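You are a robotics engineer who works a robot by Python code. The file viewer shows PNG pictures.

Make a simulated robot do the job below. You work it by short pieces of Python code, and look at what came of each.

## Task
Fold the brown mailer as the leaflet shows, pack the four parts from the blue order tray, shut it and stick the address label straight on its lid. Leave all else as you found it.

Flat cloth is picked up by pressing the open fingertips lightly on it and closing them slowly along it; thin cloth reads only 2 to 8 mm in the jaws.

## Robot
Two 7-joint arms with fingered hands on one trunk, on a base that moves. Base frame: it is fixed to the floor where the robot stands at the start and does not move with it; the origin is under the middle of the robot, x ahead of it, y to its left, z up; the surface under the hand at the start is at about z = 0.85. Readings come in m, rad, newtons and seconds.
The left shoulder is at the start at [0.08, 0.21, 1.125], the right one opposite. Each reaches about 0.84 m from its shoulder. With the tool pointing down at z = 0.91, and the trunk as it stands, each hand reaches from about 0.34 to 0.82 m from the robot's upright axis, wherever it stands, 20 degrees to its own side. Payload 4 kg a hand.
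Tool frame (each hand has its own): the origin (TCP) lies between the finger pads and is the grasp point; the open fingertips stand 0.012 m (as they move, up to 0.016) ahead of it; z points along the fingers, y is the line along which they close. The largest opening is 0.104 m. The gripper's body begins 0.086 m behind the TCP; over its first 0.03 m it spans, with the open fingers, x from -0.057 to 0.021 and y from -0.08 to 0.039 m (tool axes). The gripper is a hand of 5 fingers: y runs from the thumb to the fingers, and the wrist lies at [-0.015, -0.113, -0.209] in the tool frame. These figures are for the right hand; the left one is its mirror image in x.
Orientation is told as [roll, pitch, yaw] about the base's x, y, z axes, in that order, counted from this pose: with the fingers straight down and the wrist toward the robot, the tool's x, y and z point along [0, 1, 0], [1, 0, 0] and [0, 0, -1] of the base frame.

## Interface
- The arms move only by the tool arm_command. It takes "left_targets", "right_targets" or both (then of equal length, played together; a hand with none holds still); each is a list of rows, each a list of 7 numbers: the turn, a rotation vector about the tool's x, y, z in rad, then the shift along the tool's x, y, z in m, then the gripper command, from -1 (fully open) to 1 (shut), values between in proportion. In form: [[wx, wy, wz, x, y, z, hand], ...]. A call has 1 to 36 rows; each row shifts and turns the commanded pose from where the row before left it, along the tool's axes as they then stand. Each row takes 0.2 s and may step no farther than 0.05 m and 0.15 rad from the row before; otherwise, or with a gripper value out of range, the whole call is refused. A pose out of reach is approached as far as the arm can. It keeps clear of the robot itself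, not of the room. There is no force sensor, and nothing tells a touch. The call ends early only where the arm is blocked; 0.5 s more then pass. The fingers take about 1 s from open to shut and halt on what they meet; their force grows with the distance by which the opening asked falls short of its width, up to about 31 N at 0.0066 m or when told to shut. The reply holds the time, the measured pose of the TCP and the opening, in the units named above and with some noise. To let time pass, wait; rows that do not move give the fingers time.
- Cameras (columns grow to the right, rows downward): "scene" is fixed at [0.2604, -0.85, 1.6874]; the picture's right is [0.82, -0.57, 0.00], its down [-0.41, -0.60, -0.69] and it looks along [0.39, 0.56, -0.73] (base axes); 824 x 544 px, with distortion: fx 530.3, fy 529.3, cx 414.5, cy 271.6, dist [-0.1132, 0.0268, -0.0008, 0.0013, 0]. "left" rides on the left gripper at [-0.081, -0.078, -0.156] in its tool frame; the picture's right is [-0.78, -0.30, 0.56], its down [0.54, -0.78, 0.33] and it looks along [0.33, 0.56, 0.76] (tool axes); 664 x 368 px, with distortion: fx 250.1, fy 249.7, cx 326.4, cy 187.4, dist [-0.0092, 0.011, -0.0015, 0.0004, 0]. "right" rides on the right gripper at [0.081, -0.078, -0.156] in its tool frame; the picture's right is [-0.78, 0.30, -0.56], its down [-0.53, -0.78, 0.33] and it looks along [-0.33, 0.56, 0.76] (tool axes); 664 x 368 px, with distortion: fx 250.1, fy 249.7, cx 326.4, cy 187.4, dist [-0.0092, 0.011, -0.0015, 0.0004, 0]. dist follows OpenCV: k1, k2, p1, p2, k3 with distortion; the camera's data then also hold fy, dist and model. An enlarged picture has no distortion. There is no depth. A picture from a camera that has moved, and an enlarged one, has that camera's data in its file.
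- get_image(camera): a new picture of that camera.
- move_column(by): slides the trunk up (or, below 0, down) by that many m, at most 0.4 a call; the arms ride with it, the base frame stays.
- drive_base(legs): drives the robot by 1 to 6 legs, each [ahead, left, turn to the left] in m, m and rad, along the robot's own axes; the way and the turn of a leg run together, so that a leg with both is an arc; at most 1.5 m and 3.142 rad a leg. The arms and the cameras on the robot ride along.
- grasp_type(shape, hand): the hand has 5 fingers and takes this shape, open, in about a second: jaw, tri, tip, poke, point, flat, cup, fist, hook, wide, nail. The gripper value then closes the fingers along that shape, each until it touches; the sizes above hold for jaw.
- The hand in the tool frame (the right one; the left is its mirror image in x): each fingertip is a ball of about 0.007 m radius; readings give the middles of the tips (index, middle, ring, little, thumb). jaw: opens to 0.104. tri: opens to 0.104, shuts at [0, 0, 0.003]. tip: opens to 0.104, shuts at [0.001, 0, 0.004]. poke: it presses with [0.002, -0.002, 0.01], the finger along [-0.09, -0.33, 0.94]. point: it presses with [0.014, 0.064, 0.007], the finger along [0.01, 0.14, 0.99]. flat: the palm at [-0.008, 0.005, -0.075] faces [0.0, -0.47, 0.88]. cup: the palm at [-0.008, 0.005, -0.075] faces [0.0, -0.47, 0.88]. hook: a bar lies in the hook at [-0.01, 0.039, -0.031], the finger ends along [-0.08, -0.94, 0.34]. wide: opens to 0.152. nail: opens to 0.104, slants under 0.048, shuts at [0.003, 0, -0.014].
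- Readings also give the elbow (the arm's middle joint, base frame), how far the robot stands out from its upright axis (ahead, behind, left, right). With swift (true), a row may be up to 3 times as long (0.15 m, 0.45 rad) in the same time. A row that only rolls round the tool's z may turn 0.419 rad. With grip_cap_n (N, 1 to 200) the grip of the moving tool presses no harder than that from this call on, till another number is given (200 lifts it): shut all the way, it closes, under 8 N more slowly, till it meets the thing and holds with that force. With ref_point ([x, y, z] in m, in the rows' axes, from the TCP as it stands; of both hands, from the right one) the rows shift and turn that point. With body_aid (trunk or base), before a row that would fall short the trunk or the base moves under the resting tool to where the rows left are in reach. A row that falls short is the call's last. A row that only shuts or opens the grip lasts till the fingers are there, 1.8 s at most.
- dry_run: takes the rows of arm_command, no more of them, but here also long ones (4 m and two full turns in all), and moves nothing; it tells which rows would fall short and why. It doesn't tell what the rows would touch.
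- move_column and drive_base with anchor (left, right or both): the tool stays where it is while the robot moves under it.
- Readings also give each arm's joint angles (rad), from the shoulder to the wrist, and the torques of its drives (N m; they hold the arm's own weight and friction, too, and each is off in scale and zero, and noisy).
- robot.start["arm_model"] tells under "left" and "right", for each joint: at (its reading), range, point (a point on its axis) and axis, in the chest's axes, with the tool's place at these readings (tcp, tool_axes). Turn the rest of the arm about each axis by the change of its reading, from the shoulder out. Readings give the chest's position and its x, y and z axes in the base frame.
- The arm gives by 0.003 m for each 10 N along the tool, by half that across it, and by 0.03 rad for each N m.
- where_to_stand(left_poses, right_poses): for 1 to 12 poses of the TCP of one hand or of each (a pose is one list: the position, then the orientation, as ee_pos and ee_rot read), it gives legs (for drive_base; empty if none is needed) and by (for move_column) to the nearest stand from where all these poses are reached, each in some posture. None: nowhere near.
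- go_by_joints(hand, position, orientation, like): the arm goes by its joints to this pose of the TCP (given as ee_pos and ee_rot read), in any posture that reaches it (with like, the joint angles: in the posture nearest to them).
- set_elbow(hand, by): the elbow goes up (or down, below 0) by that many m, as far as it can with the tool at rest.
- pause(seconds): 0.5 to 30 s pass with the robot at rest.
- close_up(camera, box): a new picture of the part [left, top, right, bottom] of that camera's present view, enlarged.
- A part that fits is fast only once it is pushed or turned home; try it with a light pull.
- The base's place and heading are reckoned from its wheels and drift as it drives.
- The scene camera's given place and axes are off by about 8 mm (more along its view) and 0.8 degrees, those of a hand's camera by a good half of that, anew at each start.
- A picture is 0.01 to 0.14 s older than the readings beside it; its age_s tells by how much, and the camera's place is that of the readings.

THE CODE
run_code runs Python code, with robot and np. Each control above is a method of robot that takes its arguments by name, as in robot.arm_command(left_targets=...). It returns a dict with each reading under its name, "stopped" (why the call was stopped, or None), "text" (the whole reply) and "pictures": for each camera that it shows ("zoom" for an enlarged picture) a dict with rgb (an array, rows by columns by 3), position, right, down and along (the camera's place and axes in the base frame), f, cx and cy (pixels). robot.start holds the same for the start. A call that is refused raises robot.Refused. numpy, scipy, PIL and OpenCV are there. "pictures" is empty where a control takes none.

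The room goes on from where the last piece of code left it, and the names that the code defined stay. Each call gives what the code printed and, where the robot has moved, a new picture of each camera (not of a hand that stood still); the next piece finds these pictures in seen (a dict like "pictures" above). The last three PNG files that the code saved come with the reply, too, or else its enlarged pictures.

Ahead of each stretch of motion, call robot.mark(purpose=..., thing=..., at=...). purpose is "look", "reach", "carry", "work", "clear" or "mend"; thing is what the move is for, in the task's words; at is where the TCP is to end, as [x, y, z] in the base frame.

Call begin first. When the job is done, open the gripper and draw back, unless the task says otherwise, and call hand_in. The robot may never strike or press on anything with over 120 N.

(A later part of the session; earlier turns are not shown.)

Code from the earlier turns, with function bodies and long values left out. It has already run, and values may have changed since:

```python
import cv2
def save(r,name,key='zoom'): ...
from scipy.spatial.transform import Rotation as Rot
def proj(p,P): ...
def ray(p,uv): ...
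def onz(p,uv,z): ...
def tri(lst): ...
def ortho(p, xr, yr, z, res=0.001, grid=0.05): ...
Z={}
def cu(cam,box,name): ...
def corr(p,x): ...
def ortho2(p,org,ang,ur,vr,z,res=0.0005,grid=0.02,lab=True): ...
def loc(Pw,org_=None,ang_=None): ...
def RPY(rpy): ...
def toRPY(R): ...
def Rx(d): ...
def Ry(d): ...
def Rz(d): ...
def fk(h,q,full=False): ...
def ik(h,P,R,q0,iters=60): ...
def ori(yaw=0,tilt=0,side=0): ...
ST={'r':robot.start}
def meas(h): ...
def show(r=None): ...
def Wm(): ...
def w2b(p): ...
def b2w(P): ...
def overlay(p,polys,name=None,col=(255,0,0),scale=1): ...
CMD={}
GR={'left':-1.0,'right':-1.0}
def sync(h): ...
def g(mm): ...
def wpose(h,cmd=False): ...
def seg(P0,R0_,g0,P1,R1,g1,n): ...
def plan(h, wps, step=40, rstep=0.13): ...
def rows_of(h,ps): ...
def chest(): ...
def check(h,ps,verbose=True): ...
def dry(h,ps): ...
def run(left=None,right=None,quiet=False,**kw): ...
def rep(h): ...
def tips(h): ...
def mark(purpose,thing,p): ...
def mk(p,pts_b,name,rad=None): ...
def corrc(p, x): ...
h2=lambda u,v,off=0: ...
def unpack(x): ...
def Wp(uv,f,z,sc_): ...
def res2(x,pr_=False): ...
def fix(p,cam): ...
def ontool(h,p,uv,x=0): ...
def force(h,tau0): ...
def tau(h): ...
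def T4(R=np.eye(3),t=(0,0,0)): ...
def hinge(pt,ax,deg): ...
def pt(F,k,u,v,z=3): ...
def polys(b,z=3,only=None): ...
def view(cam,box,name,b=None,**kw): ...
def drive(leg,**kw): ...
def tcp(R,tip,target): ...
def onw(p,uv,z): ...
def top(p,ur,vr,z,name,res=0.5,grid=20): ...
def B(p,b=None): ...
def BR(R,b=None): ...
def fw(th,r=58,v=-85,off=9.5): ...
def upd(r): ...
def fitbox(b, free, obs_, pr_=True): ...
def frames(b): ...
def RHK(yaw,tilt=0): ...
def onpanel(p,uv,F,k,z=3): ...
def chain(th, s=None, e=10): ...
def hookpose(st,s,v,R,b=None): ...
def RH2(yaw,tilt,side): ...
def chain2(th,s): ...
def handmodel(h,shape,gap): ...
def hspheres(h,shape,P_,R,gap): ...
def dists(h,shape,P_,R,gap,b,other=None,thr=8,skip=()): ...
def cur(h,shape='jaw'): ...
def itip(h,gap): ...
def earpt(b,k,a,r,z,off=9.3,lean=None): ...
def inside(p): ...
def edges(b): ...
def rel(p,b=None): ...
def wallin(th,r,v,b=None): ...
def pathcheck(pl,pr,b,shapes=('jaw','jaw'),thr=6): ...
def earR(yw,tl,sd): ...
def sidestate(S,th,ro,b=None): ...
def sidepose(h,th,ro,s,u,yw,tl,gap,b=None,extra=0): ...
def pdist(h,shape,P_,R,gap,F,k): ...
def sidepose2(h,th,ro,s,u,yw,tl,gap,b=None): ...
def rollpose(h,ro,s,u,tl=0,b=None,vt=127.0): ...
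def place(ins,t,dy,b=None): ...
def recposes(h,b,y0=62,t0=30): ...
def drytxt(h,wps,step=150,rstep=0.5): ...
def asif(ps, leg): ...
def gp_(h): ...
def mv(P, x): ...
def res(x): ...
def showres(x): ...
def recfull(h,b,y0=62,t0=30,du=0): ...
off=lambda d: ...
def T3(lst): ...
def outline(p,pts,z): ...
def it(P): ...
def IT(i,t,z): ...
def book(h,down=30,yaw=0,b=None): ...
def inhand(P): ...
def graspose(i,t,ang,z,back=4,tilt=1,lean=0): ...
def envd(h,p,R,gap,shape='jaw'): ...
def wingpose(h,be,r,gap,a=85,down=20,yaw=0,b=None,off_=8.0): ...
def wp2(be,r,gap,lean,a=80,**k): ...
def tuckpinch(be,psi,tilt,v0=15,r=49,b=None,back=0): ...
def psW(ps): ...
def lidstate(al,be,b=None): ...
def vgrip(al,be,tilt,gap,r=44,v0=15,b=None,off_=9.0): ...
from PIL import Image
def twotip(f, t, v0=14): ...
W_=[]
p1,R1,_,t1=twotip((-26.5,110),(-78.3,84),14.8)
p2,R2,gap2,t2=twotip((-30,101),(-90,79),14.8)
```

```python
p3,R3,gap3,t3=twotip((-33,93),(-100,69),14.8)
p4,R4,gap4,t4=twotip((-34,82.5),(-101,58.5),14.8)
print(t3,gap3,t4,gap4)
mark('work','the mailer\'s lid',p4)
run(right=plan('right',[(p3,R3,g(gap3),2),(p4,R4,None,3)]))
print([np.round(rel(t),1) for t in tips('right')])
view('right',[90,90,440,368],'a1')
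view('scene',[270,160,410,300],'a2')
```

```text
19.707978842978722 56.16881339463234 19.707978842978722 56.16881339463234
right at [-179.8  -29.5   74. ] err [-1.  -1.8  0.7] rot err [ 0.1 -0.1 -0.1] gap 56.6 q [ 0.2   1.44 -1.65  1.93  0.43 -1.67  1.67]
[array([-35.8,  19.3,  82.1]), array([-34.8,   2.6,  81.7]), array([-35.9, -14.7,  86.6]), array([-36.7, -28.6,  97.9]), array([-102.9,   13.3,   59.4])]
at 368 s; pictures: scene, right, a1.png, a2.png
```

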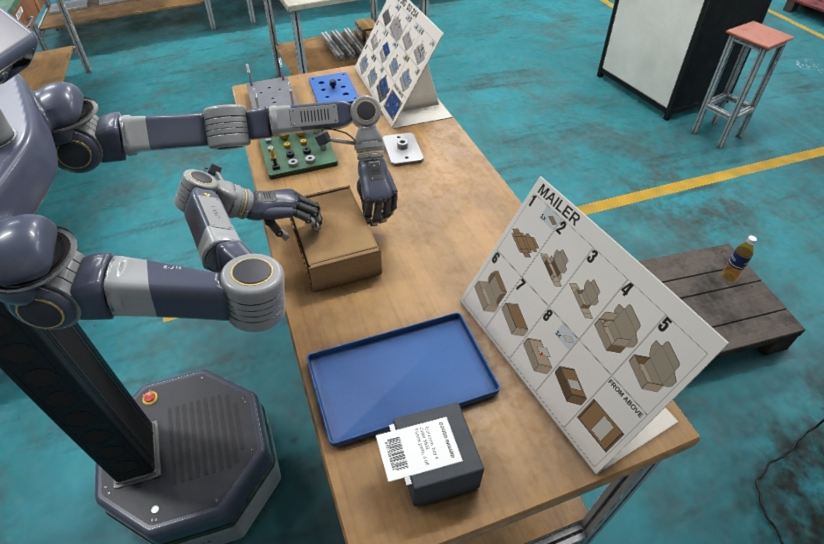

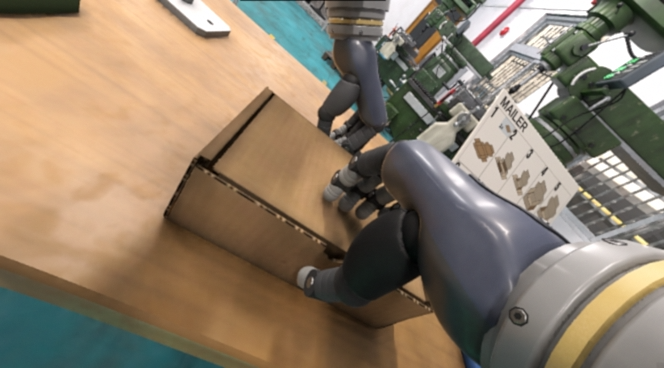

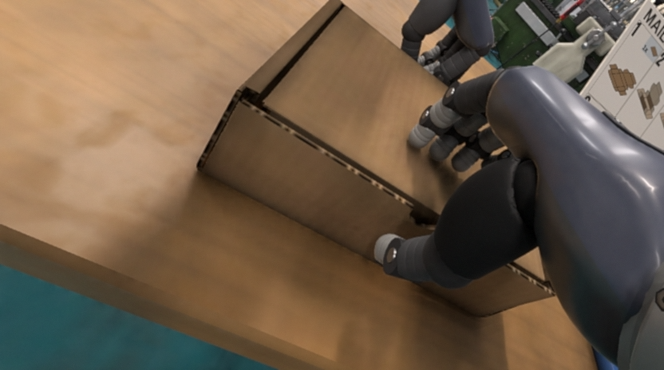

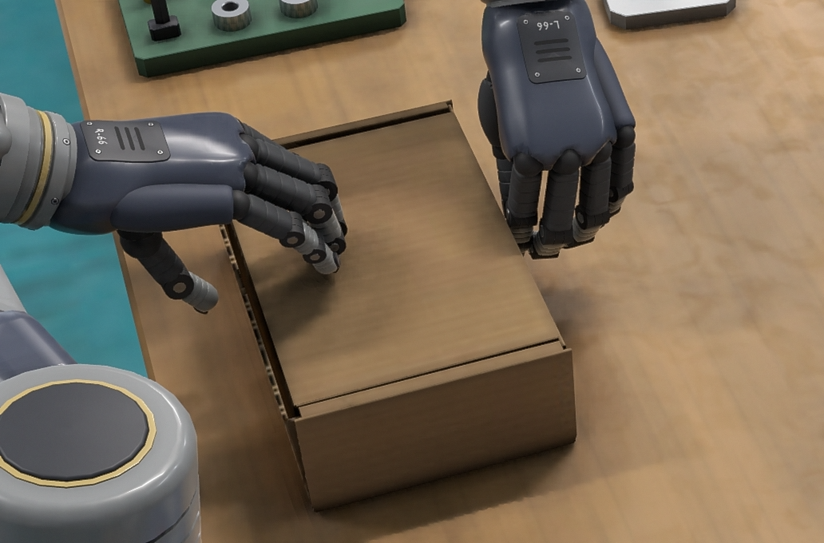

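```python
print(np.round(ST['r']['right_joint_torques'],2) if 'right_joint_torques' in ST['r'] else [k for k in ST['r']])
p5=p4-np.array([0,0,3.])
mark('work','the mailer\'s lid',p5)
run(right=plan('right',[(p5,None,None,2)]))
print([np.round(rel(t),1) for t in tips('right')])
print(np.round(ST['r']['right_joint_torques'],2) if 'right_joint_torques' in ST['r'] else '')
view('right',[140,70,340,260],'a1')
view('scene',[280,175,400,295],'a2')
view('left',[200,0,664,368],'a3')
```

```text
['stopped', 'text', 'time', 'left_ee_pos', 'left_ee_rot', 'left_finger_gap', 'left_shape', 'left_fingertips', 'left_joint angles', 'left_joint torques', 'left_elbow', 'right_ee_pos', 'right_ee_rot', 'right_finger_gap', 'right_shape', 'right_fingertips', 'right_joint angles', 'right_joint torques', 'right_elbow', "right joints allow a turn about the tool's z of", 'trunk travel left (down, up)', 'robot x, y, heading', 'stands out', 'chest position', 'chest axes', 'pictures']
right at [-179.3  -29.1   71.4] err [-0.5 -1.3  1.1] rot err [ 0.1 -0.2 -0.2] gap 56.0 q [ 0.2   1.43 -1.66  1.92  0.42 -1.67  1.67]
[array([-35.1,  19.6,  79.6]), array([-35.5,   2.6,  79.4]), array([-35.4, -14.5,  84. ]), array([-36.2, -28.3,  95.3]), array([-102.3,   13.7,   56.8])]
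at 369 s; pictures: scene, a1.png, a2.png, a3.png
```

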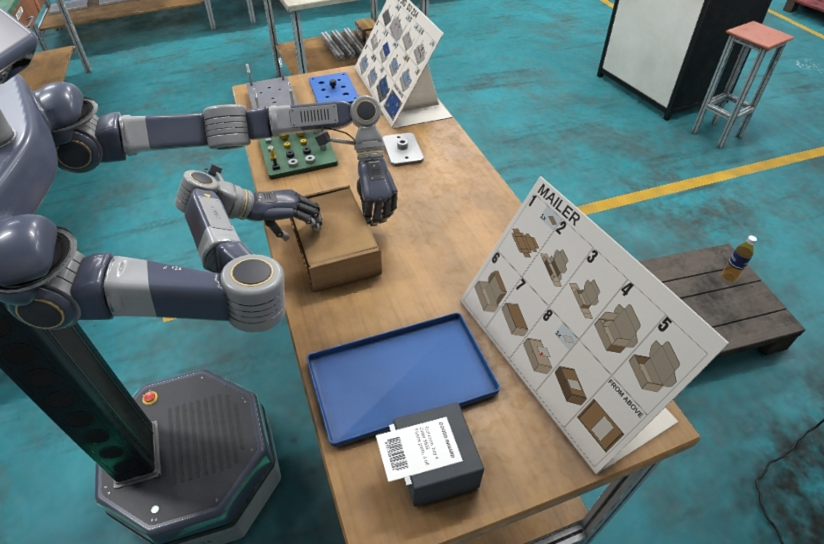

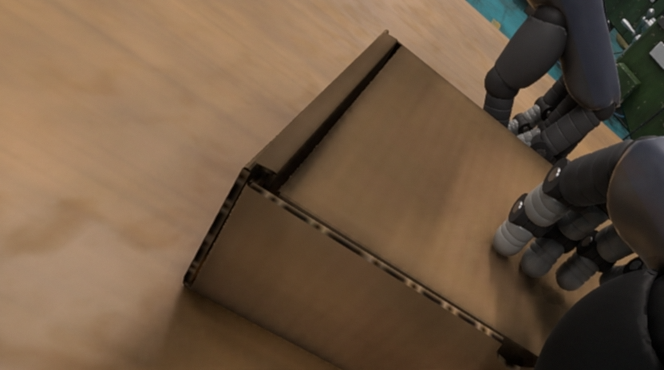

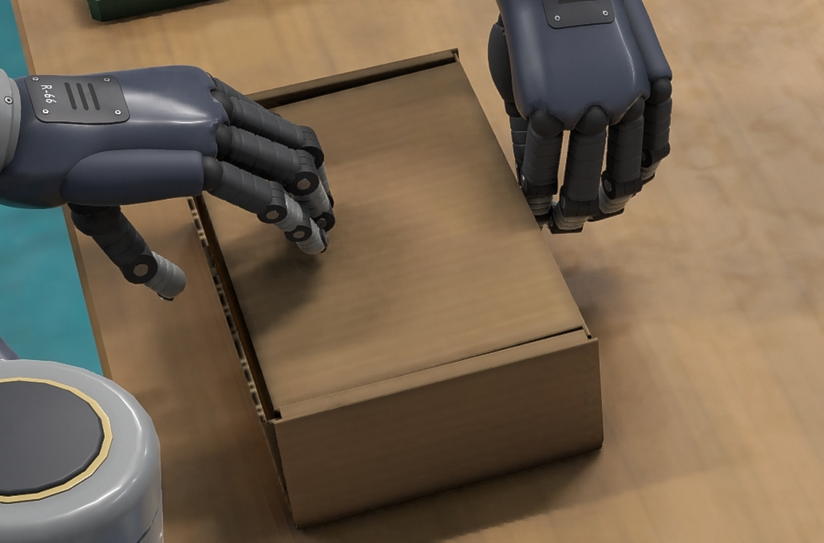

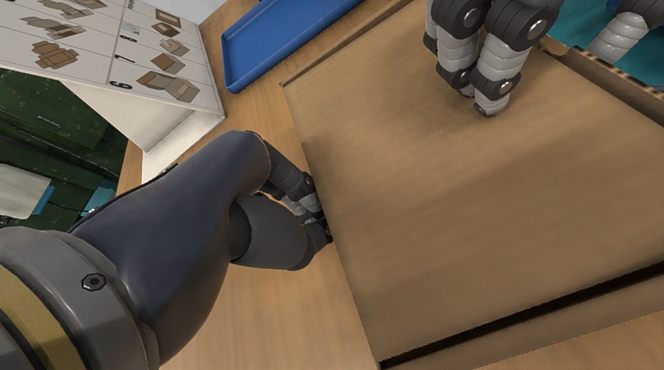

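```python
view('scene',[510,305,610,415],'a1')
view('scene',[560,370,660,470],'a2')
view('scene',[365,395,495,510],'a3')
```

```text
at 369 s; pictures: a1.png, a2.png, a3.png
```

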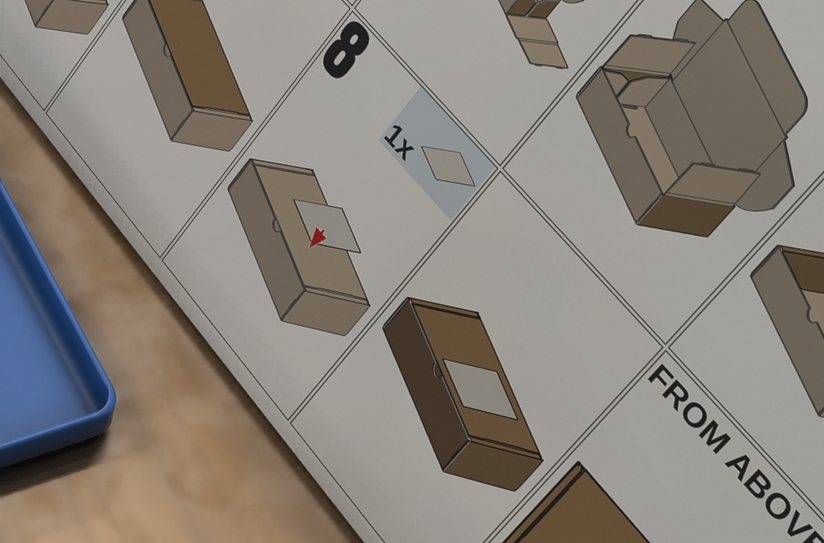

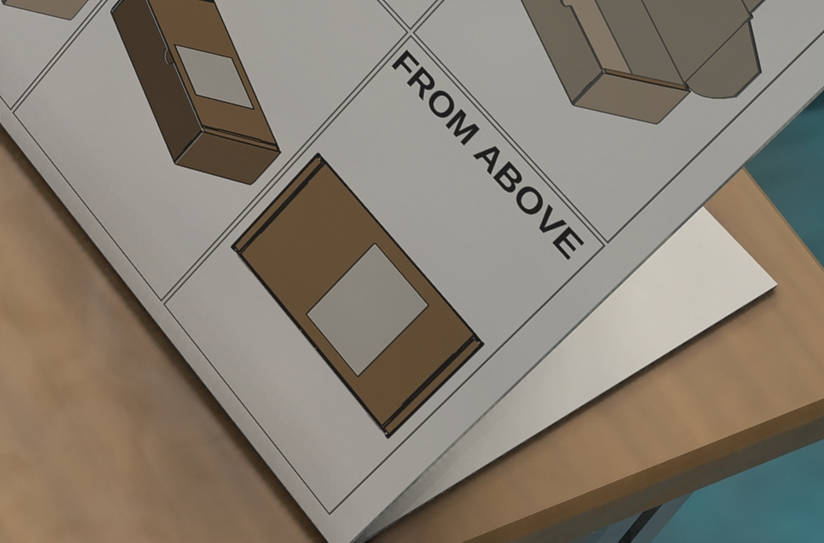

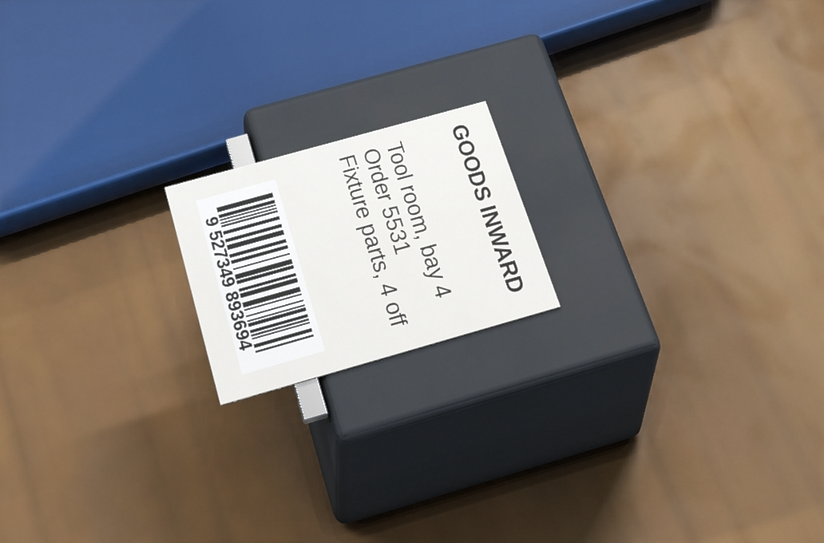

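```python
src=np.float32([(320,154),(483,343),(388,437),(232,247)])
dst=np.float32([(0,0),(233,0),(233,149),(0,149)])
H=cv2.getPerspectiveTransform(src,dst)
lab=cv2.perspectiveTransform(np.float32([[(375,243),(428,306),(358,376),(307,314)]]),H)[0]
print(lab,lab.mean(0))
H2=cv2.getPerspectiveTransform(src,dst*3+np.float32([60,100]))
im=cv2.warpPerspective(Z['a2']['rgb'],H2,(820,620))
Image.fromarray(im).save('rect.png')
import os; print(os.getcwd())
```

```text
[[ 97.72549  18.62611]
 [174.11652  19.4701 ]
 [173.80952 131.13368]
 [ 98.42054 130.952  ]] [136.01802  75.04547]
/workdir/runs/start0
at 369 s; pictures: rect.png
```

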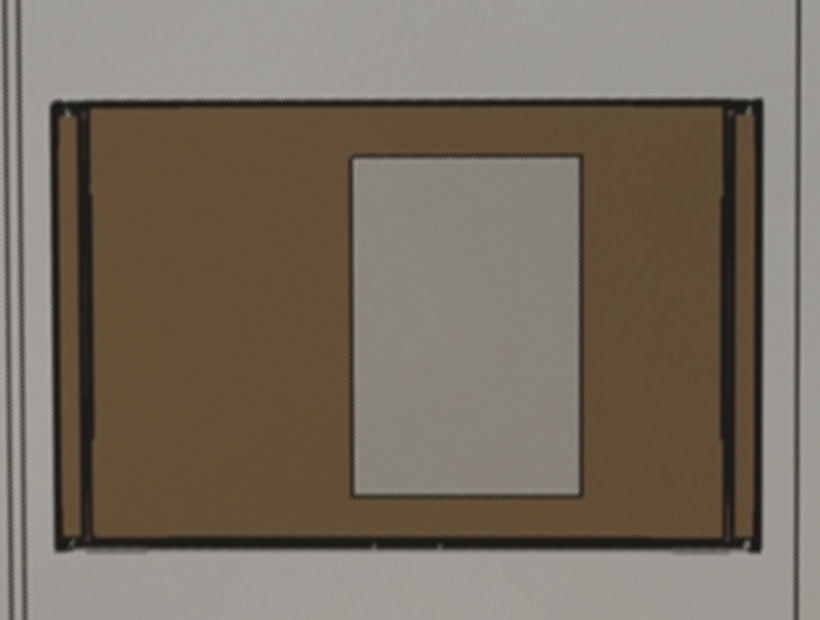

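```python
print(ST['r']['right_elbow'],ST['r']['left_elbow'],ST['r']['trunk travel left (down, up)'])
LY=4.5
la=np.array([np.cos(np.radians(LY)),np.sin(np.radians(LY)),0])
Pn=IT(83.5,-552.5,72)
for tp in (85,80,70):
  for tl in (72,):
    Rp=ori(LY,tp)
    w=[(B((-80,0,120)),BR(ori(0,25)),g(50)),(IT(25,-400,130),ori(LY,60),g(45)),(Pn-40*la+[0,0,5],Rp,g(40)),(Pn+10*la,Rp,g(40))]
    print(tp,'pick',drytxt('right',w))
    w+=[(Pn-10*la+[0,0,60],Rp,1),(B((-48,-20,140)),BR(ori(0,tl)),1),(B((-48,-20,105)),BR(ori(0,tl)),1),(B((-90,-20,110)),BR(ori(0,tl)),1)]
    print(tp,tl,'all',drytxt('right',w))
am=robot.start['arm_model']['right']
print([(j['range']) for j in am['joints']] if 'joints' in am else am)
```

```text
[0.356, -0.2863, 1.0886] [0.497, 0.1982, 1.083] [-0.501, 0.339]
85 pick right dry: right hand would fall short: row 6, 7 (row 6: joint 3, 7 at its end (1 is at the shoulder); short by 0.061 m and 0.157 rad; another posture of the arm reaches the last pose; with body_aid the robot looks for a place from which the rows are in reach)
85 72 all right dry: right hand would fall short: row 6, 7, 8, 9 (row 6: joint 3, 7 at its end (1 is at the shoulder); short by 0.061 m and 0.157 rad; another posture of the arm reaches the last pose; with body_aid the robot looks for a place from which the rows are in reach)
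80 pick right dry: right hand would fall short: row 6, 7 (row 6: joint 3, 7 at its end (1 is at the shoulder); short by 0.061 m and 0.14 rad; another posture of the arm reaches the last pose; with body_aid the robot looks for a place from which the rows are in reach)
80 72 all right dry: right hand would fall short: row 6, 7, 8, 9 (row 6: joint 3, 7 at its end (1 is at the shoulder); short by 0.061 m and 0.14 rad; another posture of the arm reaches the last pose; with body_aid the robot looks for a place from which the rows are in reach)
70 pick right dry: right hand would fall short: row 6, 7 (row 6: joint 7 at its end (1 is at the shoulder); short by 0.066 m and 0.07 rad; another posture of the arm reaches the last pose; with body_aid the robot looks for a place from which the rows are in reach)
70 72 all right dry: right hand would fall short: row 6, 7, 8, 9 (row 6: joint 7 at its end (1 is at the shoulder); short by 0.066 m and 0.07 rad; another posture of the arm reaches the last pose; with body_aid the robot looks for a place from which the rows are in reach)
{'at': [1.36048, 1.33378, -0.45763, 1.63241, 1.25158, -2.01219, -0.06074], 'range': [[-1.8675, 1.8675], [-1.15192, 2.16421], [-2.56563, 2.56563], [0.03491, 2.56563], [-2.86234, 2.86234], [-2.00713, 2.00713], [-3.00197, 3.00197]], 'point': [[0.0773, -0.2095, 0.0704], [0.0775, -0.2096, 0.0004], [0.0958, -0.2951, -0.0207], [0.129, -0.4925, -0.0873], [0.1686, -0.4787, 0.0014], [0.2625, -0.4898, 0.1821], [0.3048, -0.4898, 0.1263]], 'axis': [[0.0023, -0.0004, -1.0], [-0.978, -0.2087, -0.0021], [0.2034, -0.9507, -0.2339], [-0.8567, -0.2885, 0.4276], [0.4606, -0.0546, 0.8859], [-0.0484, -0.9982, -0.0364], [0.6046, -0.0003, -0.7965]], 'slides': [False, False, False, False, False, False, False], 'tcp': [0.3767, -0.4749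, -0.0268], 'tool_axes': [[0.0002, 1.0, -0.0003], [1.0, -0.0001, 0.0035], [0.0035, -0.0003, -1.0]]}
at 369 s; pictures: scene
```

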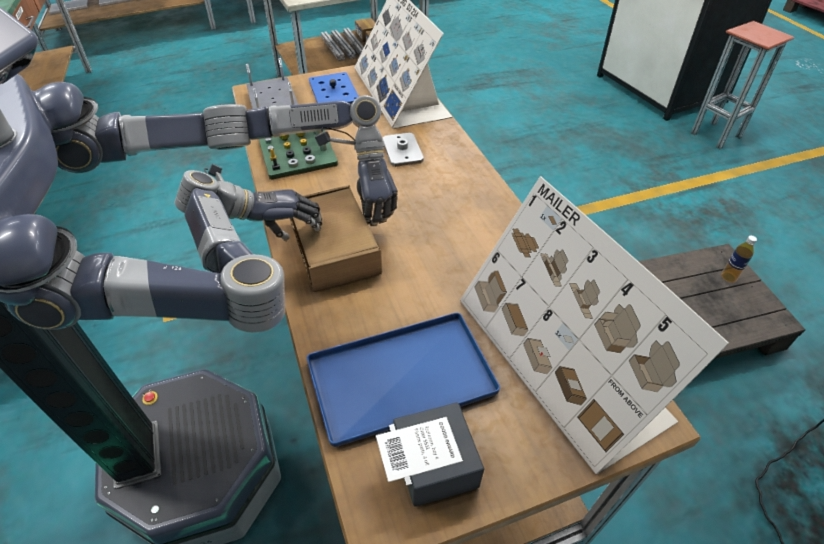

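```python
from scipy.optimize import least_squares
def fk(h,q,full=False):
    am=robot.start['arm_model'][h]; Rm=np.eye(3); t=np.zeros(3); pts=[]
    for i in range(7):
        a=np.array(am['axis'][i]); a=a/np.linalg.norm(a); p=np.array(am['point'][i]); pts.append(Rm@p+t)
        Ri=Rot.from_rotvec(a*(q[i]-am['at'][i])).as_matrix()
        t=Rm@(p-Ri@p)+t; Rm=Rm@Ri
    C=np.array(ST['r']['chest axes']).T; c=np.array(ST['r']['chest position'])
    P=C@(Rm@np.array(am['tcp'])+t)+c; R=C@Rm@np.array(am['tool_axes']).T
    if full: return P,R,[C@x+c for x in pts]
    return P,R
q0=np.array(ST['r']['right_joint angles']); P,R,pts=fk('right',q0,True)
print(P,ST['r']['right_ee_pos'],np.round(R-CMD['right'][1],3),np.round(pts,3))
def ik(h,pW,RW,qs,w=0.003,sh=np.zeros(3)):
    Pt=w2b(pW)-sh; Rt=Wm()@RW; lo,hi=np.array(robot.start['arm_model'][h]['range']).T
    def f(q):
        P,R=fk(h,q); return np.r_[P-Pt,0.3*Rot.from_matrix(R.T@Rt).as_rotvec(),w*(q-qs)]
    s=least_squares(f,np.clip(qs,lo+.06,hi-.06),bounds=(lo+.05,hi-.05)); return s.x,np.linalg.norm(s.fun[:6])*1000
rng=np.random.default_rng(0)
lo,hi=np.array(robot.start['arm_model']['right']['range']).T
for nm,(p,R) in {'pick':(Pn+10*la,ori(LY,80)),'place':(B((-48,-20,105)),BR(ori(0,72)))}.items():
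    sols=[]
    for k in range(60):
        q,e=ik('right',p,R,rng.uniform(lo,hi),w=0.0005)
        if e<1.5: sols.append(q)
    print(nm)
    for q in sorted(sols,key=lambda q:(np.sign(q[5]),q[2])): print(np.round(q,2),np.round(b2w(fk('right',q,True)[2][3])))
```

```text
[ 0.54402529 -0.01263598  0.9222635 ] [0.5467, -0.0131, 0.9202] [[ 0.004 -0.003  0.005]
 [-0.001 -0.004 -0.001]
 [ 0.002  0.005  0.002]] [[ 1.000e-01 -1.360e-01  1.196e+00]
 [ 1.000e-01 -1.360e-01  1.126e+00]
 [ 1.800e-01 -1.760e-01  1.114e+00]
 [ 3.570e-01 -2.860e-01  1.086e+00]
 [ 3.470e-01 -1.880e-01  1.086e+00]
 [ 3.670e-01  1.400e-02  1.080e+00]
 [ 4.240e-01  1.000e-03  1.042e+00]]
pick
[ 1.71  1.1  -2.04  1.23 -2.12 -1.05 -2.95] [-555. -592.  150.]
[ 1.81  0.8  -1.65  1.23 -2.74 -0.84 -2.66] [-580. -534.   71.]
[ 1.81  0.78 -1.62  1.23 -2.79 -0.83 -2.63] [-580. -529.   65.]
[ 1.81  0.77 -1.61  1.23 -2.81 -0.83 -2.62] [-580. -527.   63.]
[ 1.81  0.77 -1.61  1.23 -2.81 -0.83 -2.62] [-580. -527.   63.]
[ 1.36  0.34 -0.5   1.23  2.36 -0.94 -2.01] [-520. -401.  -11.]
[ 1.3   0.33 -0.41  1.23  2.32 -0.96 -1.99] [-515. -396.  -12.]
[ 1.05  0.31 -0.07  1.23  2.18 -1.02 -1.93] [-496. -378.  -14.]
[ 0.61  0.35  0.56  1.23  1.93 -1.15 -1.86] [-458. -349.  -10.]
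[ 0.42  0.41  0.86  1.23  1.79 -1.24 -1.83] [-433. -335.   -3.]
[-1.38 -0.97  1.27  1.23 -2.37 -0.94 -2.85] [-571. -570.  114.]
[ 0.24  0.56  1.28  1.23  1.54 -1.41 -1.81] [-383. -316.   21.]
[ 0.24  0.57  1.28  1.23  1.53 -1.42 -1.81] [-383. -316.   21.]
[ 0.22  0.6   1.35  1.23  1.48 -1.46 -1.81] [-372. -314.   28.]
[ 0.2   0.76  1.59  1.23  1.26 -1.6  -1.84] [-333. -311.   59.]
[ 0.21  0.84  1.71  1.23  1.14 -1.69 -1.87] [-313. -314.   80.]
[-1.43 -0.49  2.02  1.23  2.81 -0.83 -2.24] [-558. -455.    9.]
[ 0.35  1.18  2.15  1.23  0.55 -1.96 -2.12] [-261. -362.  173.]
[ 1.45  1.39 -2.51  1.23  1.61  1.42  0.09] [-472. -611.  241.]
[ 1.46  1.38 -2.49  1.23  1.59  1.4   0.09] [-476. -611.  238.]
[ 1.79  0.89 -1.77  1.23  0.6   0.89  0.38] [-577. -554.   92.]
[ 1.8   0.84 -1.71  1.23  0.49  0.86  0.43] [-579. -543.   80.]
[ 1.78  0.58 -1.32  1.23 -0.11  0.81  0.78] [-570. -480.   25.]
[ 1.78  0.58 -1.31  1.23 -0.13  0.81  0.78] [-569. -478.   24.]
[ 1.65  0.44 -0.98  1.23 -0.47  0.86  0.98] [-549. -439.    2.]
[ 1.64  0.44 -0.96  1.23 -0.48  0.86  0.99] [-548. -437.    1.]
[ 1.52  0.38 -0.75  1.23 -0.64  0.9   1.06] [-535. -419.   -6.]
[ 1.47  0.36 -0.66  1.23 -0.69  0.91  1.09] [-529. -412.   -8.]
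[ 1.29  0.33 -0.4   1.23 -0.83  0.96  1.15] [-514. -396.  -12.]
[ 0.95  0.31  0.07  1.23 -1.02  1.05  1.23] [-489. -372.  -14.]
[ 0.86  0.31  0.2   1.23 -1.07  1.07  1.25] [-482. -366.  -14.]
[ 0.75  0.32  0.35  1.23 -1.12  1.1   1.26] [-472. -359.  -13.]
[ 0.51  0.37  0.72  1.23 -1.28  1.19  1.3 ] [-446. -342.   -7.]
[-1.44 -1.1   1.1   1.23  1.02  1.05  0.19] [-555. -592.  150.]
[ 0.28  0.51  1.15  1.23 -1.52  1.35  1.33] [-401. -321.   11.]
[-1.4  -1.02  1.21  1.23  0.87  0.98  0.25] [-566. -579.  127.]
[ 0.23  0.59  1.32  1.23 -1.64  1.44  1.33] [-377. -314.   25.]
[ 0.21  0.66  1.45  1.23 -1.74  1.51  1.32] [-357. -311.   39.]
[ 0.2   0.74  1.56  1.23 -1.85  1.59  1.3 ] [-338. -311.   55.]
[-1.37 -0.58  1.84  1.23 -0.13  0.81  0.78] [-569. -478.   24.]
[-1.4  -0.52  1.95  1.23 -0.27  0.82  0.86] [-562. -462.   14.]
[-1.69 -0.36  2.5   1.23 -0.7   0.92  1.1 ] [-528. -411.   -9.]
place
[ 0.18  1.27 -2.22  1.81 -0.68 -1.96  2.01] [-250. -347.  201.]
[ 0.33  1.07 -2.09  1.81 -0.93 -1.78  1.83] [-279. -386.  143.]
[ 1.23  0.06 -2.04  1.81 -1.77 -0.77  1.6 ] [-543. -354.  -21.]
[ 0.43  0.9  -1.99  1.81 -1.09 -1.62  1.73] [-316. -406.   97.]
[ 1.05 -0.67 -1.25  1.81  2.75 -0.35  2.89] [-673. -181.   47.]
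[ 1.06 -0.69 -1.24  1.81  2.69 -0.35  2.94] [-674. -177.   50.]
[ 1.06 -0.69 -1.24  1.81  2.67 -0.36  2.95] [-674. -175.   51.]
[ 0.1  -0.04 -0.84  1.81 -1.87 -0.68  1.64] [-565. -336.  -21.]
[-0.45 -0.03 -0.31  1.81 -1.84 -0.7   1.63] [-560. -341.  -22.]
[-1.   -0.03  0.23  1.81 -1.82 -0.72  1.62] [-556. -344.  -22.]
[-1.05 -0.03  0.28  1.81 -1.82 -0.72  1.62] [-555. -344.  -22.]
[-1.08 -0.03  0.31  1.81 -1.82 -0.72  1.62] [-555. -344.  -22.]
[-1.46 -0.04  0.68  1.81 -1.81 -0.73  1.62] [-552. -347.  -22.]
[-1.7  -0.05  0.91  1.81 -1.79 -0.75  1.61] [-548. -350.  -21.]
[-1.72 -0.05  0.93  1.81 -1.79 -0.75  1.61] [-548. -350.  -21.]
[-1.82 -0.05  1.01  1.81 -1.78 -0.76  1.61] [-546. -352.  -21.]
[-1.82  1.13  2.13  1.81  1.79 -0.75 -2.76] [-661.  -71.  160.]
[-1.41  1.57  2.52  1.81  1.31 -1.34 -2.78] [-546.  -20.  294.]
[-1.41  1.57  2.52  1.81  1.31 -1.34 -2.78] [-546.  -20.  294.]
[ 0.75  0.35 -1.79  1.81  1.62  1.06 -1.56] [-464. -396.   -3.]
[ 0.77 -0.23 -1.36  1.81  1.    0.5  -1.35] [-610. -294.  -14.]
[ 0.89 -0.39 -1.34  1.81  0.63  0.38 -1.09] [-639. -254.    2.]
[ 0.94 -0.46 -1.32  1.81  0.38  0.34 -0.9 ] [-651. -235.   12.]
[ 1.01 -0.59 -1.28  1.81 -0.11  0.33 -0.49] [-667. -201.   33.]
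[ 1.04 -0.65 -1.26  1.81 -0.3   0.34 -0.32] [-671. -188.   42.]
[ 1.1  -0.75 -1.21  1.81 -0.66  0.39 -0.04] [-677. -160.   64.]
[ 1.1  -0.76 -1.21  1.81 -0.68  0.39 -0.02] [-678. -158.   66.]
[ 0.46 -0.08 -1.17  1.81  1.23  0.64 -1.48] [-575. -328.  -21.]
[ 1.15 -0.86 -1.16  1.81 -0.92  0.47  0.15] [-679. -133.   88.]
[ 1.16 -0.86 -1.16  1.81 -0.93  0.47  0.15] [-679. -133.   88.]
[ 1.24 -1.01 -1.09  1.81 -1.19  0.62  0.31] [-673.  -97.  126.]
[ 1.3  -1.1  -1.03  1.81 -1.31  0.72  0.36] [-665.  -78.  151.]
[ 1.3  -1.1  -1.03  1.81 -1.31  0.72  0.36] [-665.  -78.  151.]
[ 0.11 -0.04 -0.85  1.81  1.27  0.68 -1.5 ] [-566. -336.  -21.]
[ 0.06 -0.04 -0.81  1.81  1.28  0.68 -1.5 ] [-565. -337.  -21.]
[-0.05 -0.04 -0.69  1.81  1.28  0.69 -1.51] [-563. -338.  -22.]
[-0.28 -0.03 -0.48  1.81  1.29  0.7  -1.51] [-561. -340.  -22.]
[-0.63 -0.03 -0.13  1.81  1.31  0.71 -1.51] [-558. -342.  -22.]
[-0.76 -0.03 -0.01  1.81  1.31  0.71 -1.52] [-558. -343.  -22.]
[-1.   -0.03  0.22  1.81  1.32  0.72 -1.52] [-556. -344.  -22.]
[-1.16 -0.03  0.39  1.81  1.32  0.72 -1.52] [-555. -345.  -22.]
[-1.82 -0.05  1.01  1.81  1.36  0.76 -1.53] [-545. -352.  -21.]
[-1.82  1.13  2.13  1.81 -1.35  0.75  0.38] [-661.  -71.  160.]
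[-1.82  1.13  2.13  1.81 -1.35  0.75  0.38] [-661.  -71.  160.]
[-1.44  1.55  2.48  1.81 -1.8   1.3   0.38] [-557.  -20.  286.]
at 369 s; pictures: none, as the robot has not moved
```

```python
p6=p5+np.array([0,0,14.])
mark('clear','the mailer\'s lid',p6)
run(right=plan('right',[(p6,None,None,3)]))
print([np.round(rel(t),1) for t in tips('right')])
view('right',[140,70,340,260],'a1')
view('scene',[280,175,400,295],'a2')
view('left',[200,0,664,368],'a3')
```

```text
right at [-178.6  -27.    85.6] err [0.2 0.7 1.3] rot err [ 0.1  0.1 -0.1] gap 56.0 q [ 0.19  1.46 -1.63  1.92  0.46 -1.68  1.66]
[array([-34.1,  21.4,  93.6]), array([-33.6,   3.6,  94. ]), array([-34.3, -12.6,  98.1]), array([-35.1, -26.4, 109.3]), array([-101.4,   15.6,   71.1])]
at 370 s; pictures: scene, right, a1.png, a2.png, a3.png
```

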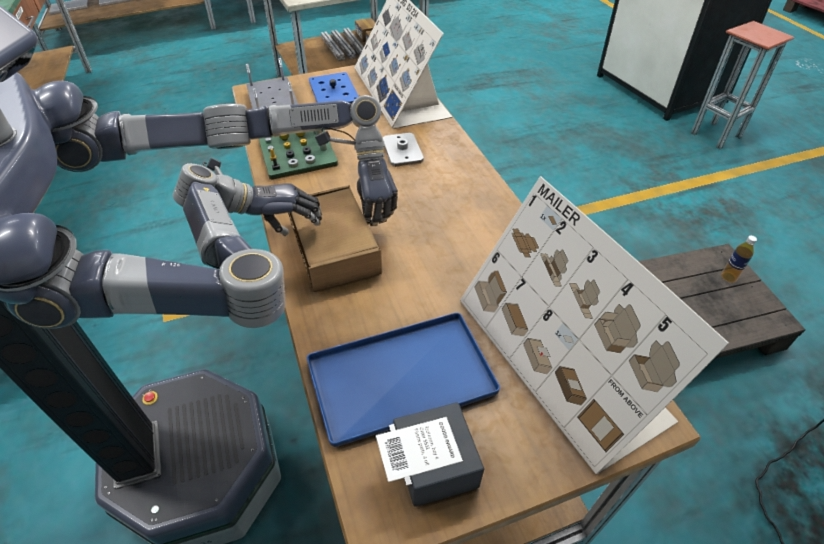

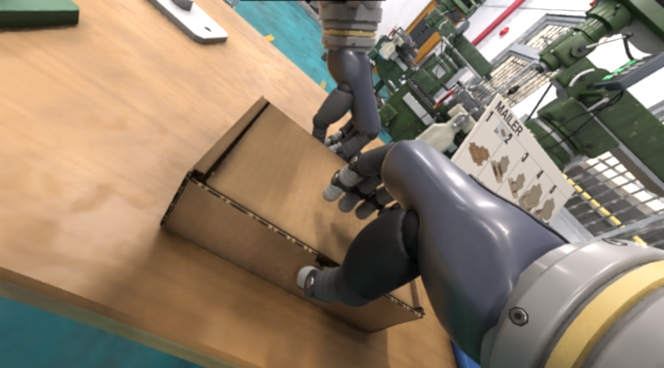

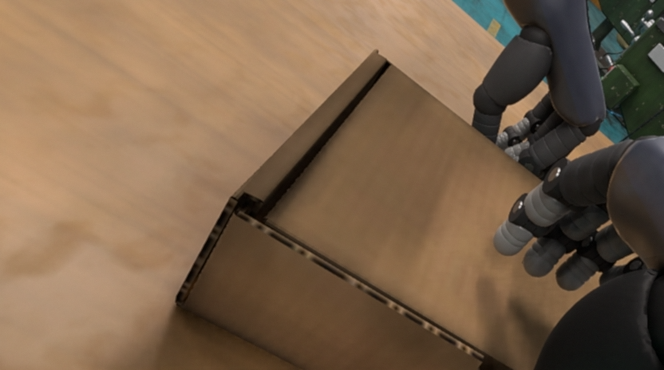

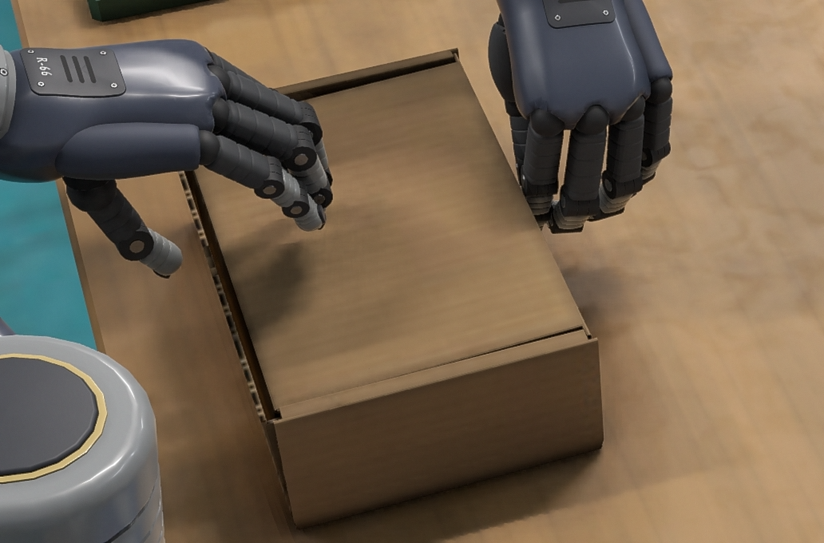

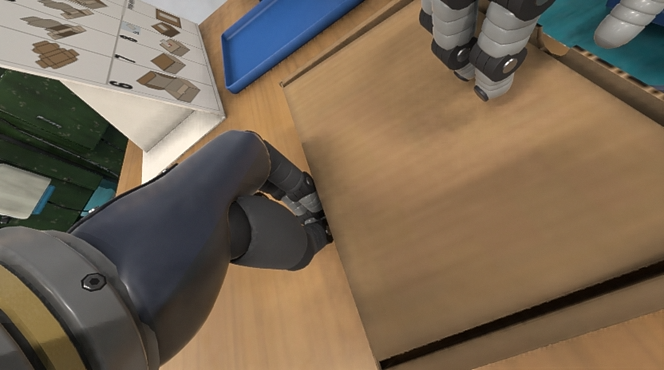

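```python
RL=BR(Ry(8)@ori(-90)); RL0=BR(ori(-90))
wl=[(B((98,22,50)),RL,1),(B((95,35,105)),RL,g(10)),(B((60,50,140)),RL0,g(30))]
print(drytxt('left',wl)); print(drytxt('left',wl+[(B((40,-19.5,100)),RL0,g(30)),(B((40,-19.5,84)),RL0,g(30)),(B((-45,-19.5,84)),RL0,g(30))]))
q0=np.array(ST['r']['right_joint angles'])
pS=B((-85,-15,150)); RS=BR(ori(0,25))
qS,e=ik('right',pS,RS,q0); print(np.round(qS,2),e, drytxt('right',[(pS,RS,g(45))]))
pE=Pn-45*la+[0,0,45]; RE=ori(LY,72)
for seed in ([1.75,0.7,-1.4,1.5,0.1,0.85,0.6],[1.5,0.5,-0.9,1.5,-0.5,0.9,1.0]):
    qE,e=ik('right',pE,RE,np.array(seed)); print(np.round(qE,2),e)
    for s in np.linspace(0,1,11):
        P,R,pts=fk('right',qS*(1-s)+qE*s,True); pw=b2w(P); Rw=Wm().T@R
        print(round(s,1),np.round(it(pw)),np.round(Rw[:,2],2),np.round(it(b2w(pts[3]))),np.round(it(b2w(pts[5]))),dists('right','jaw',pw,Rw,45,lidstate(0,90),thr=30),envd('right',pw,Rw,45))
```

```text
left dry: left hand would fall short: row 1, 2 (row 1: joint 4 at its end (1 is at the shoulder); short by 0.009 m and 0.0 rad; another posture of the arm reaches the last pose; with body_aid the robot looks for a place from which the rows are in reach)
left dry: left hand would fall short: row 1, 2 (row 1: joint 4 at its end (1 is at the shoulder); short by 0.009 m and 0.0 rad; another posture of the arm reaches the last pose; with body_aid the robot looks for a place from which the rows are in reach)
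[ 0.28  1.56 -1.51  2.08  0.51 -1.78  1.62] 0.011873090106533774 right dry: every row is in reach
[ 1.82  0.33 -0.84  1.57 -1.06  0.86  1.57] 0.19004125639720998
0.0 [ 53. -31. 150.] [ 0.42  0.07 -0.91] [ -49. -339.  276.] [-138.  -52.  292.] {} {'disp': ('little_tip', 428), 'label': ('little_tip', 443)}
0.1 [105. -31. 170.] [ 0.44  0.29 -0.85] [ -70. -380.  238.] [-94. -84. 290.] {} {'disp': ('little', 421), 'label': ('palm', 436)}
0.2 [157. -59. 203.] [ 0.53  0.45 -0.72] [-102. -414.  200.] [ -56. -128.  284.] {} {'disp': ('palm', 389), 'label': ('palm', 404)}
0.3 [ 198. -114.  239.] [ 0.64  0.52 -0.57] [-140. -438.  164.] [ -27. -183.  275.] {} {'disp': ('flange', 343), 'label': ('wrist', 348)}
0.4 [ 222. -188.  269.] [ 0.75  0.52 -0.41] [-184. -452.  130.] [ -10. -245.  261.] {} {'disp': ('wrist', 282), 'label': ('wrist', 286)}
0.5 [ 224. -270.  286.] [ 0.84  0.46 -0.28] [-229. -453.   98.] [  -7. -311.  242.] {} {'disp': ('wrist', 223), 'label': ('wrist', 224)}
0.6 [ 208. -351.  286.] [ 0.91  0.37 -0.19] [-272. -443.   69.] [ -19. -377.  218.] {} {'disp': ('wrist', 174), 'label': ('wrist', 168)}
0.7 [ 178. -422.  268.] [ 0.95  0.28 -0.15] [-310. -422.   44.] [ -46. -438.  188.] {} {'disp': ('flange', 140), 'label': ('flange', 133)}
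0.8 [ 137. -481.  233.] [ 0.97  0.19 -0.16] [-339. -392.   22.] [ -88. -490.  154.] {} {'disp': ('thumb', 117), 'label': ('flange', 113)}
0.9 [  90. -524.  181.] [ 0.97  0.12 -0.22] [-359. -355.    4.] [-139. -527.  115.] {} {'disp': ('thumb_tip', 73), 'label': ('thumb', 66)}
1.0 [  39. -549.  117.] [ 0.95  0.07 -0.31] [-367. -315.   -9.] [-196. -548.   74.] {'bench': ('thumb', -3)} {'disp': ('thumb_tip', 71), 'label': ('thumb_tip', 42)}
[ 1.82  0.33 -0.84  1.57 -1.06  0.86  1.57] 0.09308523776194319
0.0 [ 53. -31. 150.] [ 0.42  0.07 -0.91] [ -49. -339.  276.] [-138.  -52.  292.] {} {'disp': ('little_tip', 428), 'label': ('little_tip', 443)}
0.1 [105. -31. 170.] [ 0.44  0.29 -0.85] [ -70. -380.  238.] [-94. -84. 290.] {} {'disp': ('little', 421), 'label': ('palm', 436)}
0.2 [157. -59. 203.] [ 0.53  0.45 -0.72] [-102. -414.  200.] [ -56. -128.  284.] {} {'disp': ('palm', 389), 'label': ('palm', 404)}
0.3 [ 198. -114.  239.] [ 0.64  0.52 -0.57] [-140. -438.  164.] [ -27. -183.  275.] {} {'disp': ('flange', 343), 'label': ('wrist', 348)}
0.4 [ 222. -188.  269.] [ 0.75  0.52 -0.41] [-184. -452.  130.] [ -10. -245.  261.] {} {'disp': ('wrist', 282), 'label': ('wrist', 286)}
0.5 [ 224. -270.  286.] [ 0.84  0.46 -0.28] [-229. -453.   98.] [  -7. -311.  242.] {} {'disp': ('wrist', 223), 'label': ('wrist', 224)}
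0.6 [ 208. -351.  286.] [ 0.91  0.37 -0.19] [-272. -443.   69.] [ -19. -377.  218.] {} {'disp': ('wrist', 174), 'label': ('wrist', 169)}
0.7 [ 178. -422.  269.] [ 0.95  0.28 -0.15] [-310. -422.   44.] [ -46. -438.  188.] {} {'disp': ('flange', 141), 'label': ('flange', 133)}
0.8 [ 137. -481.  233.] [ 0.97  0.19 -0.16] [-339. -392.   22.] [ -88. -490.  154.] {} {'disp': ('thumb', 117), 'label': ('flange', 113)}
0.9 [  90. -524.  181.] [ 0.97  0.12 -0.22] [-359. -355.    4.] [-139. -527.  115.] {} {'disp': ('thumb_tip', 73), 'label': ('thumb', 66)}
1.0 [  39. -549.  117.] [ 0.95  0.07 -0.31] [-367. -315.   -9.] [-196. -548.   74.] {'bench': ('thumb', -3)} {'disp': ('thumb_tip', 72), 'label': ('thumb_tip', 42)}
at 370 s; pictures: scene
```

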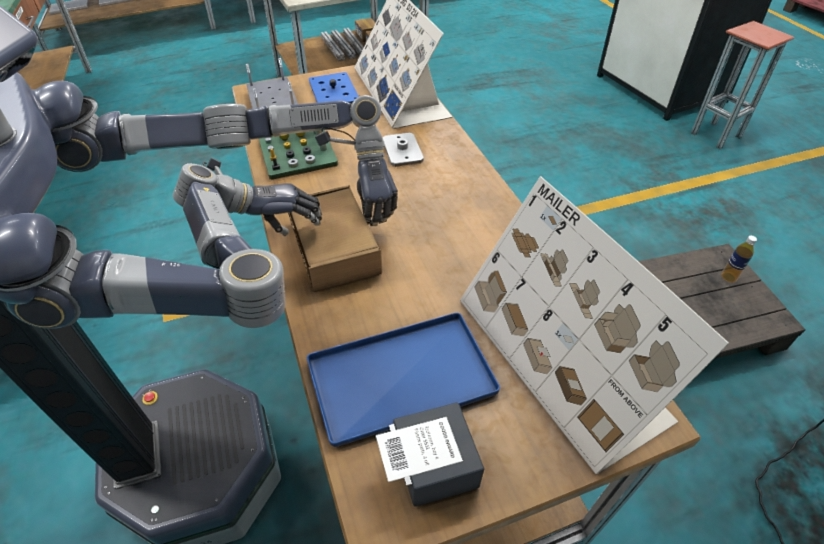

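```python
wl=[(B((94,22,50)),BR(Ry(2)@ori(-90)),1),(B((92,45,102)),RL0,g(10)),(B((55,85,140)),RL0,g(30))]
print(drytxt('left',wl)); print(drytxt('left',wl+[(B((40,-19.5,100)),RL0,g(30)),(B((40,-19.5,84)),RL0,g(30)),(B((-45,-19.5,84)),RL0,g(30))]))
bs=lidstate(-1,90)
for P_,R_,g_ in plan('left',wl,step=12):
    pw=b2w(P_); print(np.round(rel(pw)),dists('left','jaw',pw,Wm().T@R_,(1-g_)*52,bs,thr=15))
pS=B((-95,-70,145)); RS=BR(ori(0,30))
print(drytxt('right',[(B((-85,0,115)),BR(ori(0,23)),g(50)),(pS,RS,g(40))]))
qS,e=ik('right',pS,RS,q0); print(np.round(qS,2),e)
```

```text
left dry: every row is in reach
left dry: every row is in reach
[89. 20. 44.] {'back': ('index_tip', 1), 'lid': ('index', 4)}
[94. 22. 50.] {'back': ('index_tip', 6), 'lid': ('index', 7)}
[94. 27. 60.] {'back': ('index_tip', 6), 'lid': ('index', 6)}
[93. 31. 71.] {'back': ('index_tip', 6), 'lid': ('index', 6)}
[93. 36. 81.] {'back': ('index_tip', 6), 'lid': ('index_tip', 6)}
[92. 40. 92.] {'back': ('index_tip', 11), 'lid': ('index_tip', 11)}
[ 92.  45. 102.] {}
[ 86.  52. 108.] {}
[ 80.  58. 115.] {}
[ 74.  65. 121.] {}
[ 67.  72. 127.] {}
[ 61.  78. 134.] {}
[ 55.  85. 140.] {}
right dry: every row is in reach
[ 0.49  1.55 -1.61  2.27  0.37 -1.72  1.66] 0.02489637581481447
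at 370 s; pictures: scene
```

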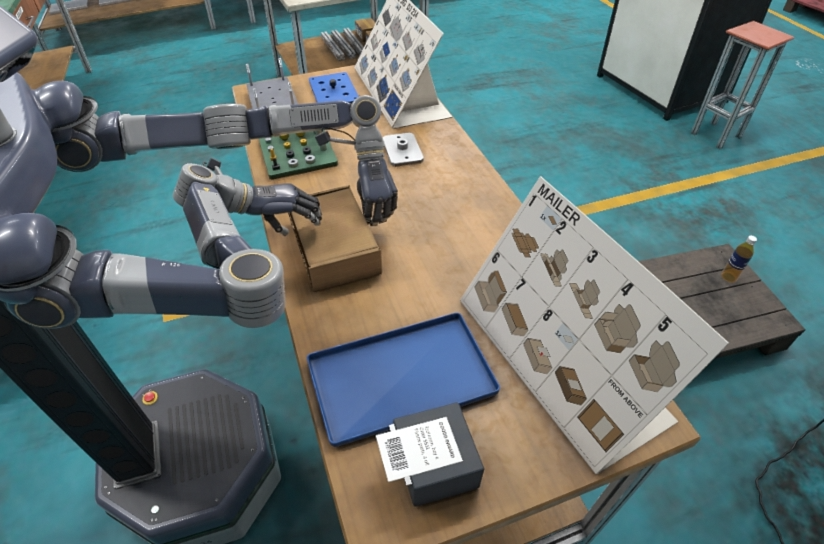

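```python
mark('clear','the mailer',pS)
pl=plan('left',[wl[0]+(2,),wl[1]+(2,),wl[2]+(2,)])
pr=plan('right',[(B((-83,0,115)),BR(ori(0,23)),g(50),3),(pS,RS,g(40),3)])
run(left=pl,right=pr)
view('scene',[280,175,400,295],'a2')
view('left',[200,0,664,368],'a3')
view('right',[60,60,400,368],'a1')
```

```text
left at [-73.1  61.9 140.6] err [-3.4 -1.4  0.6] rot err [-0.1 -0.2  0. ] gap 27.7 q [ 0.35  1.45 -0.92  0.85  1.61 -1.66 -1.04]
right at [-192.  -115.8  145.3] err [-2.2  0.1  0.3] rot err [-0.   0.1  0.1] gap 41.3 q [ 0.49  1.56 -1.6   2.29  0.38 -1.74  1.66]
at 372 s; pictures: scene, right, left, a2.png, a3.png, a1.png
```

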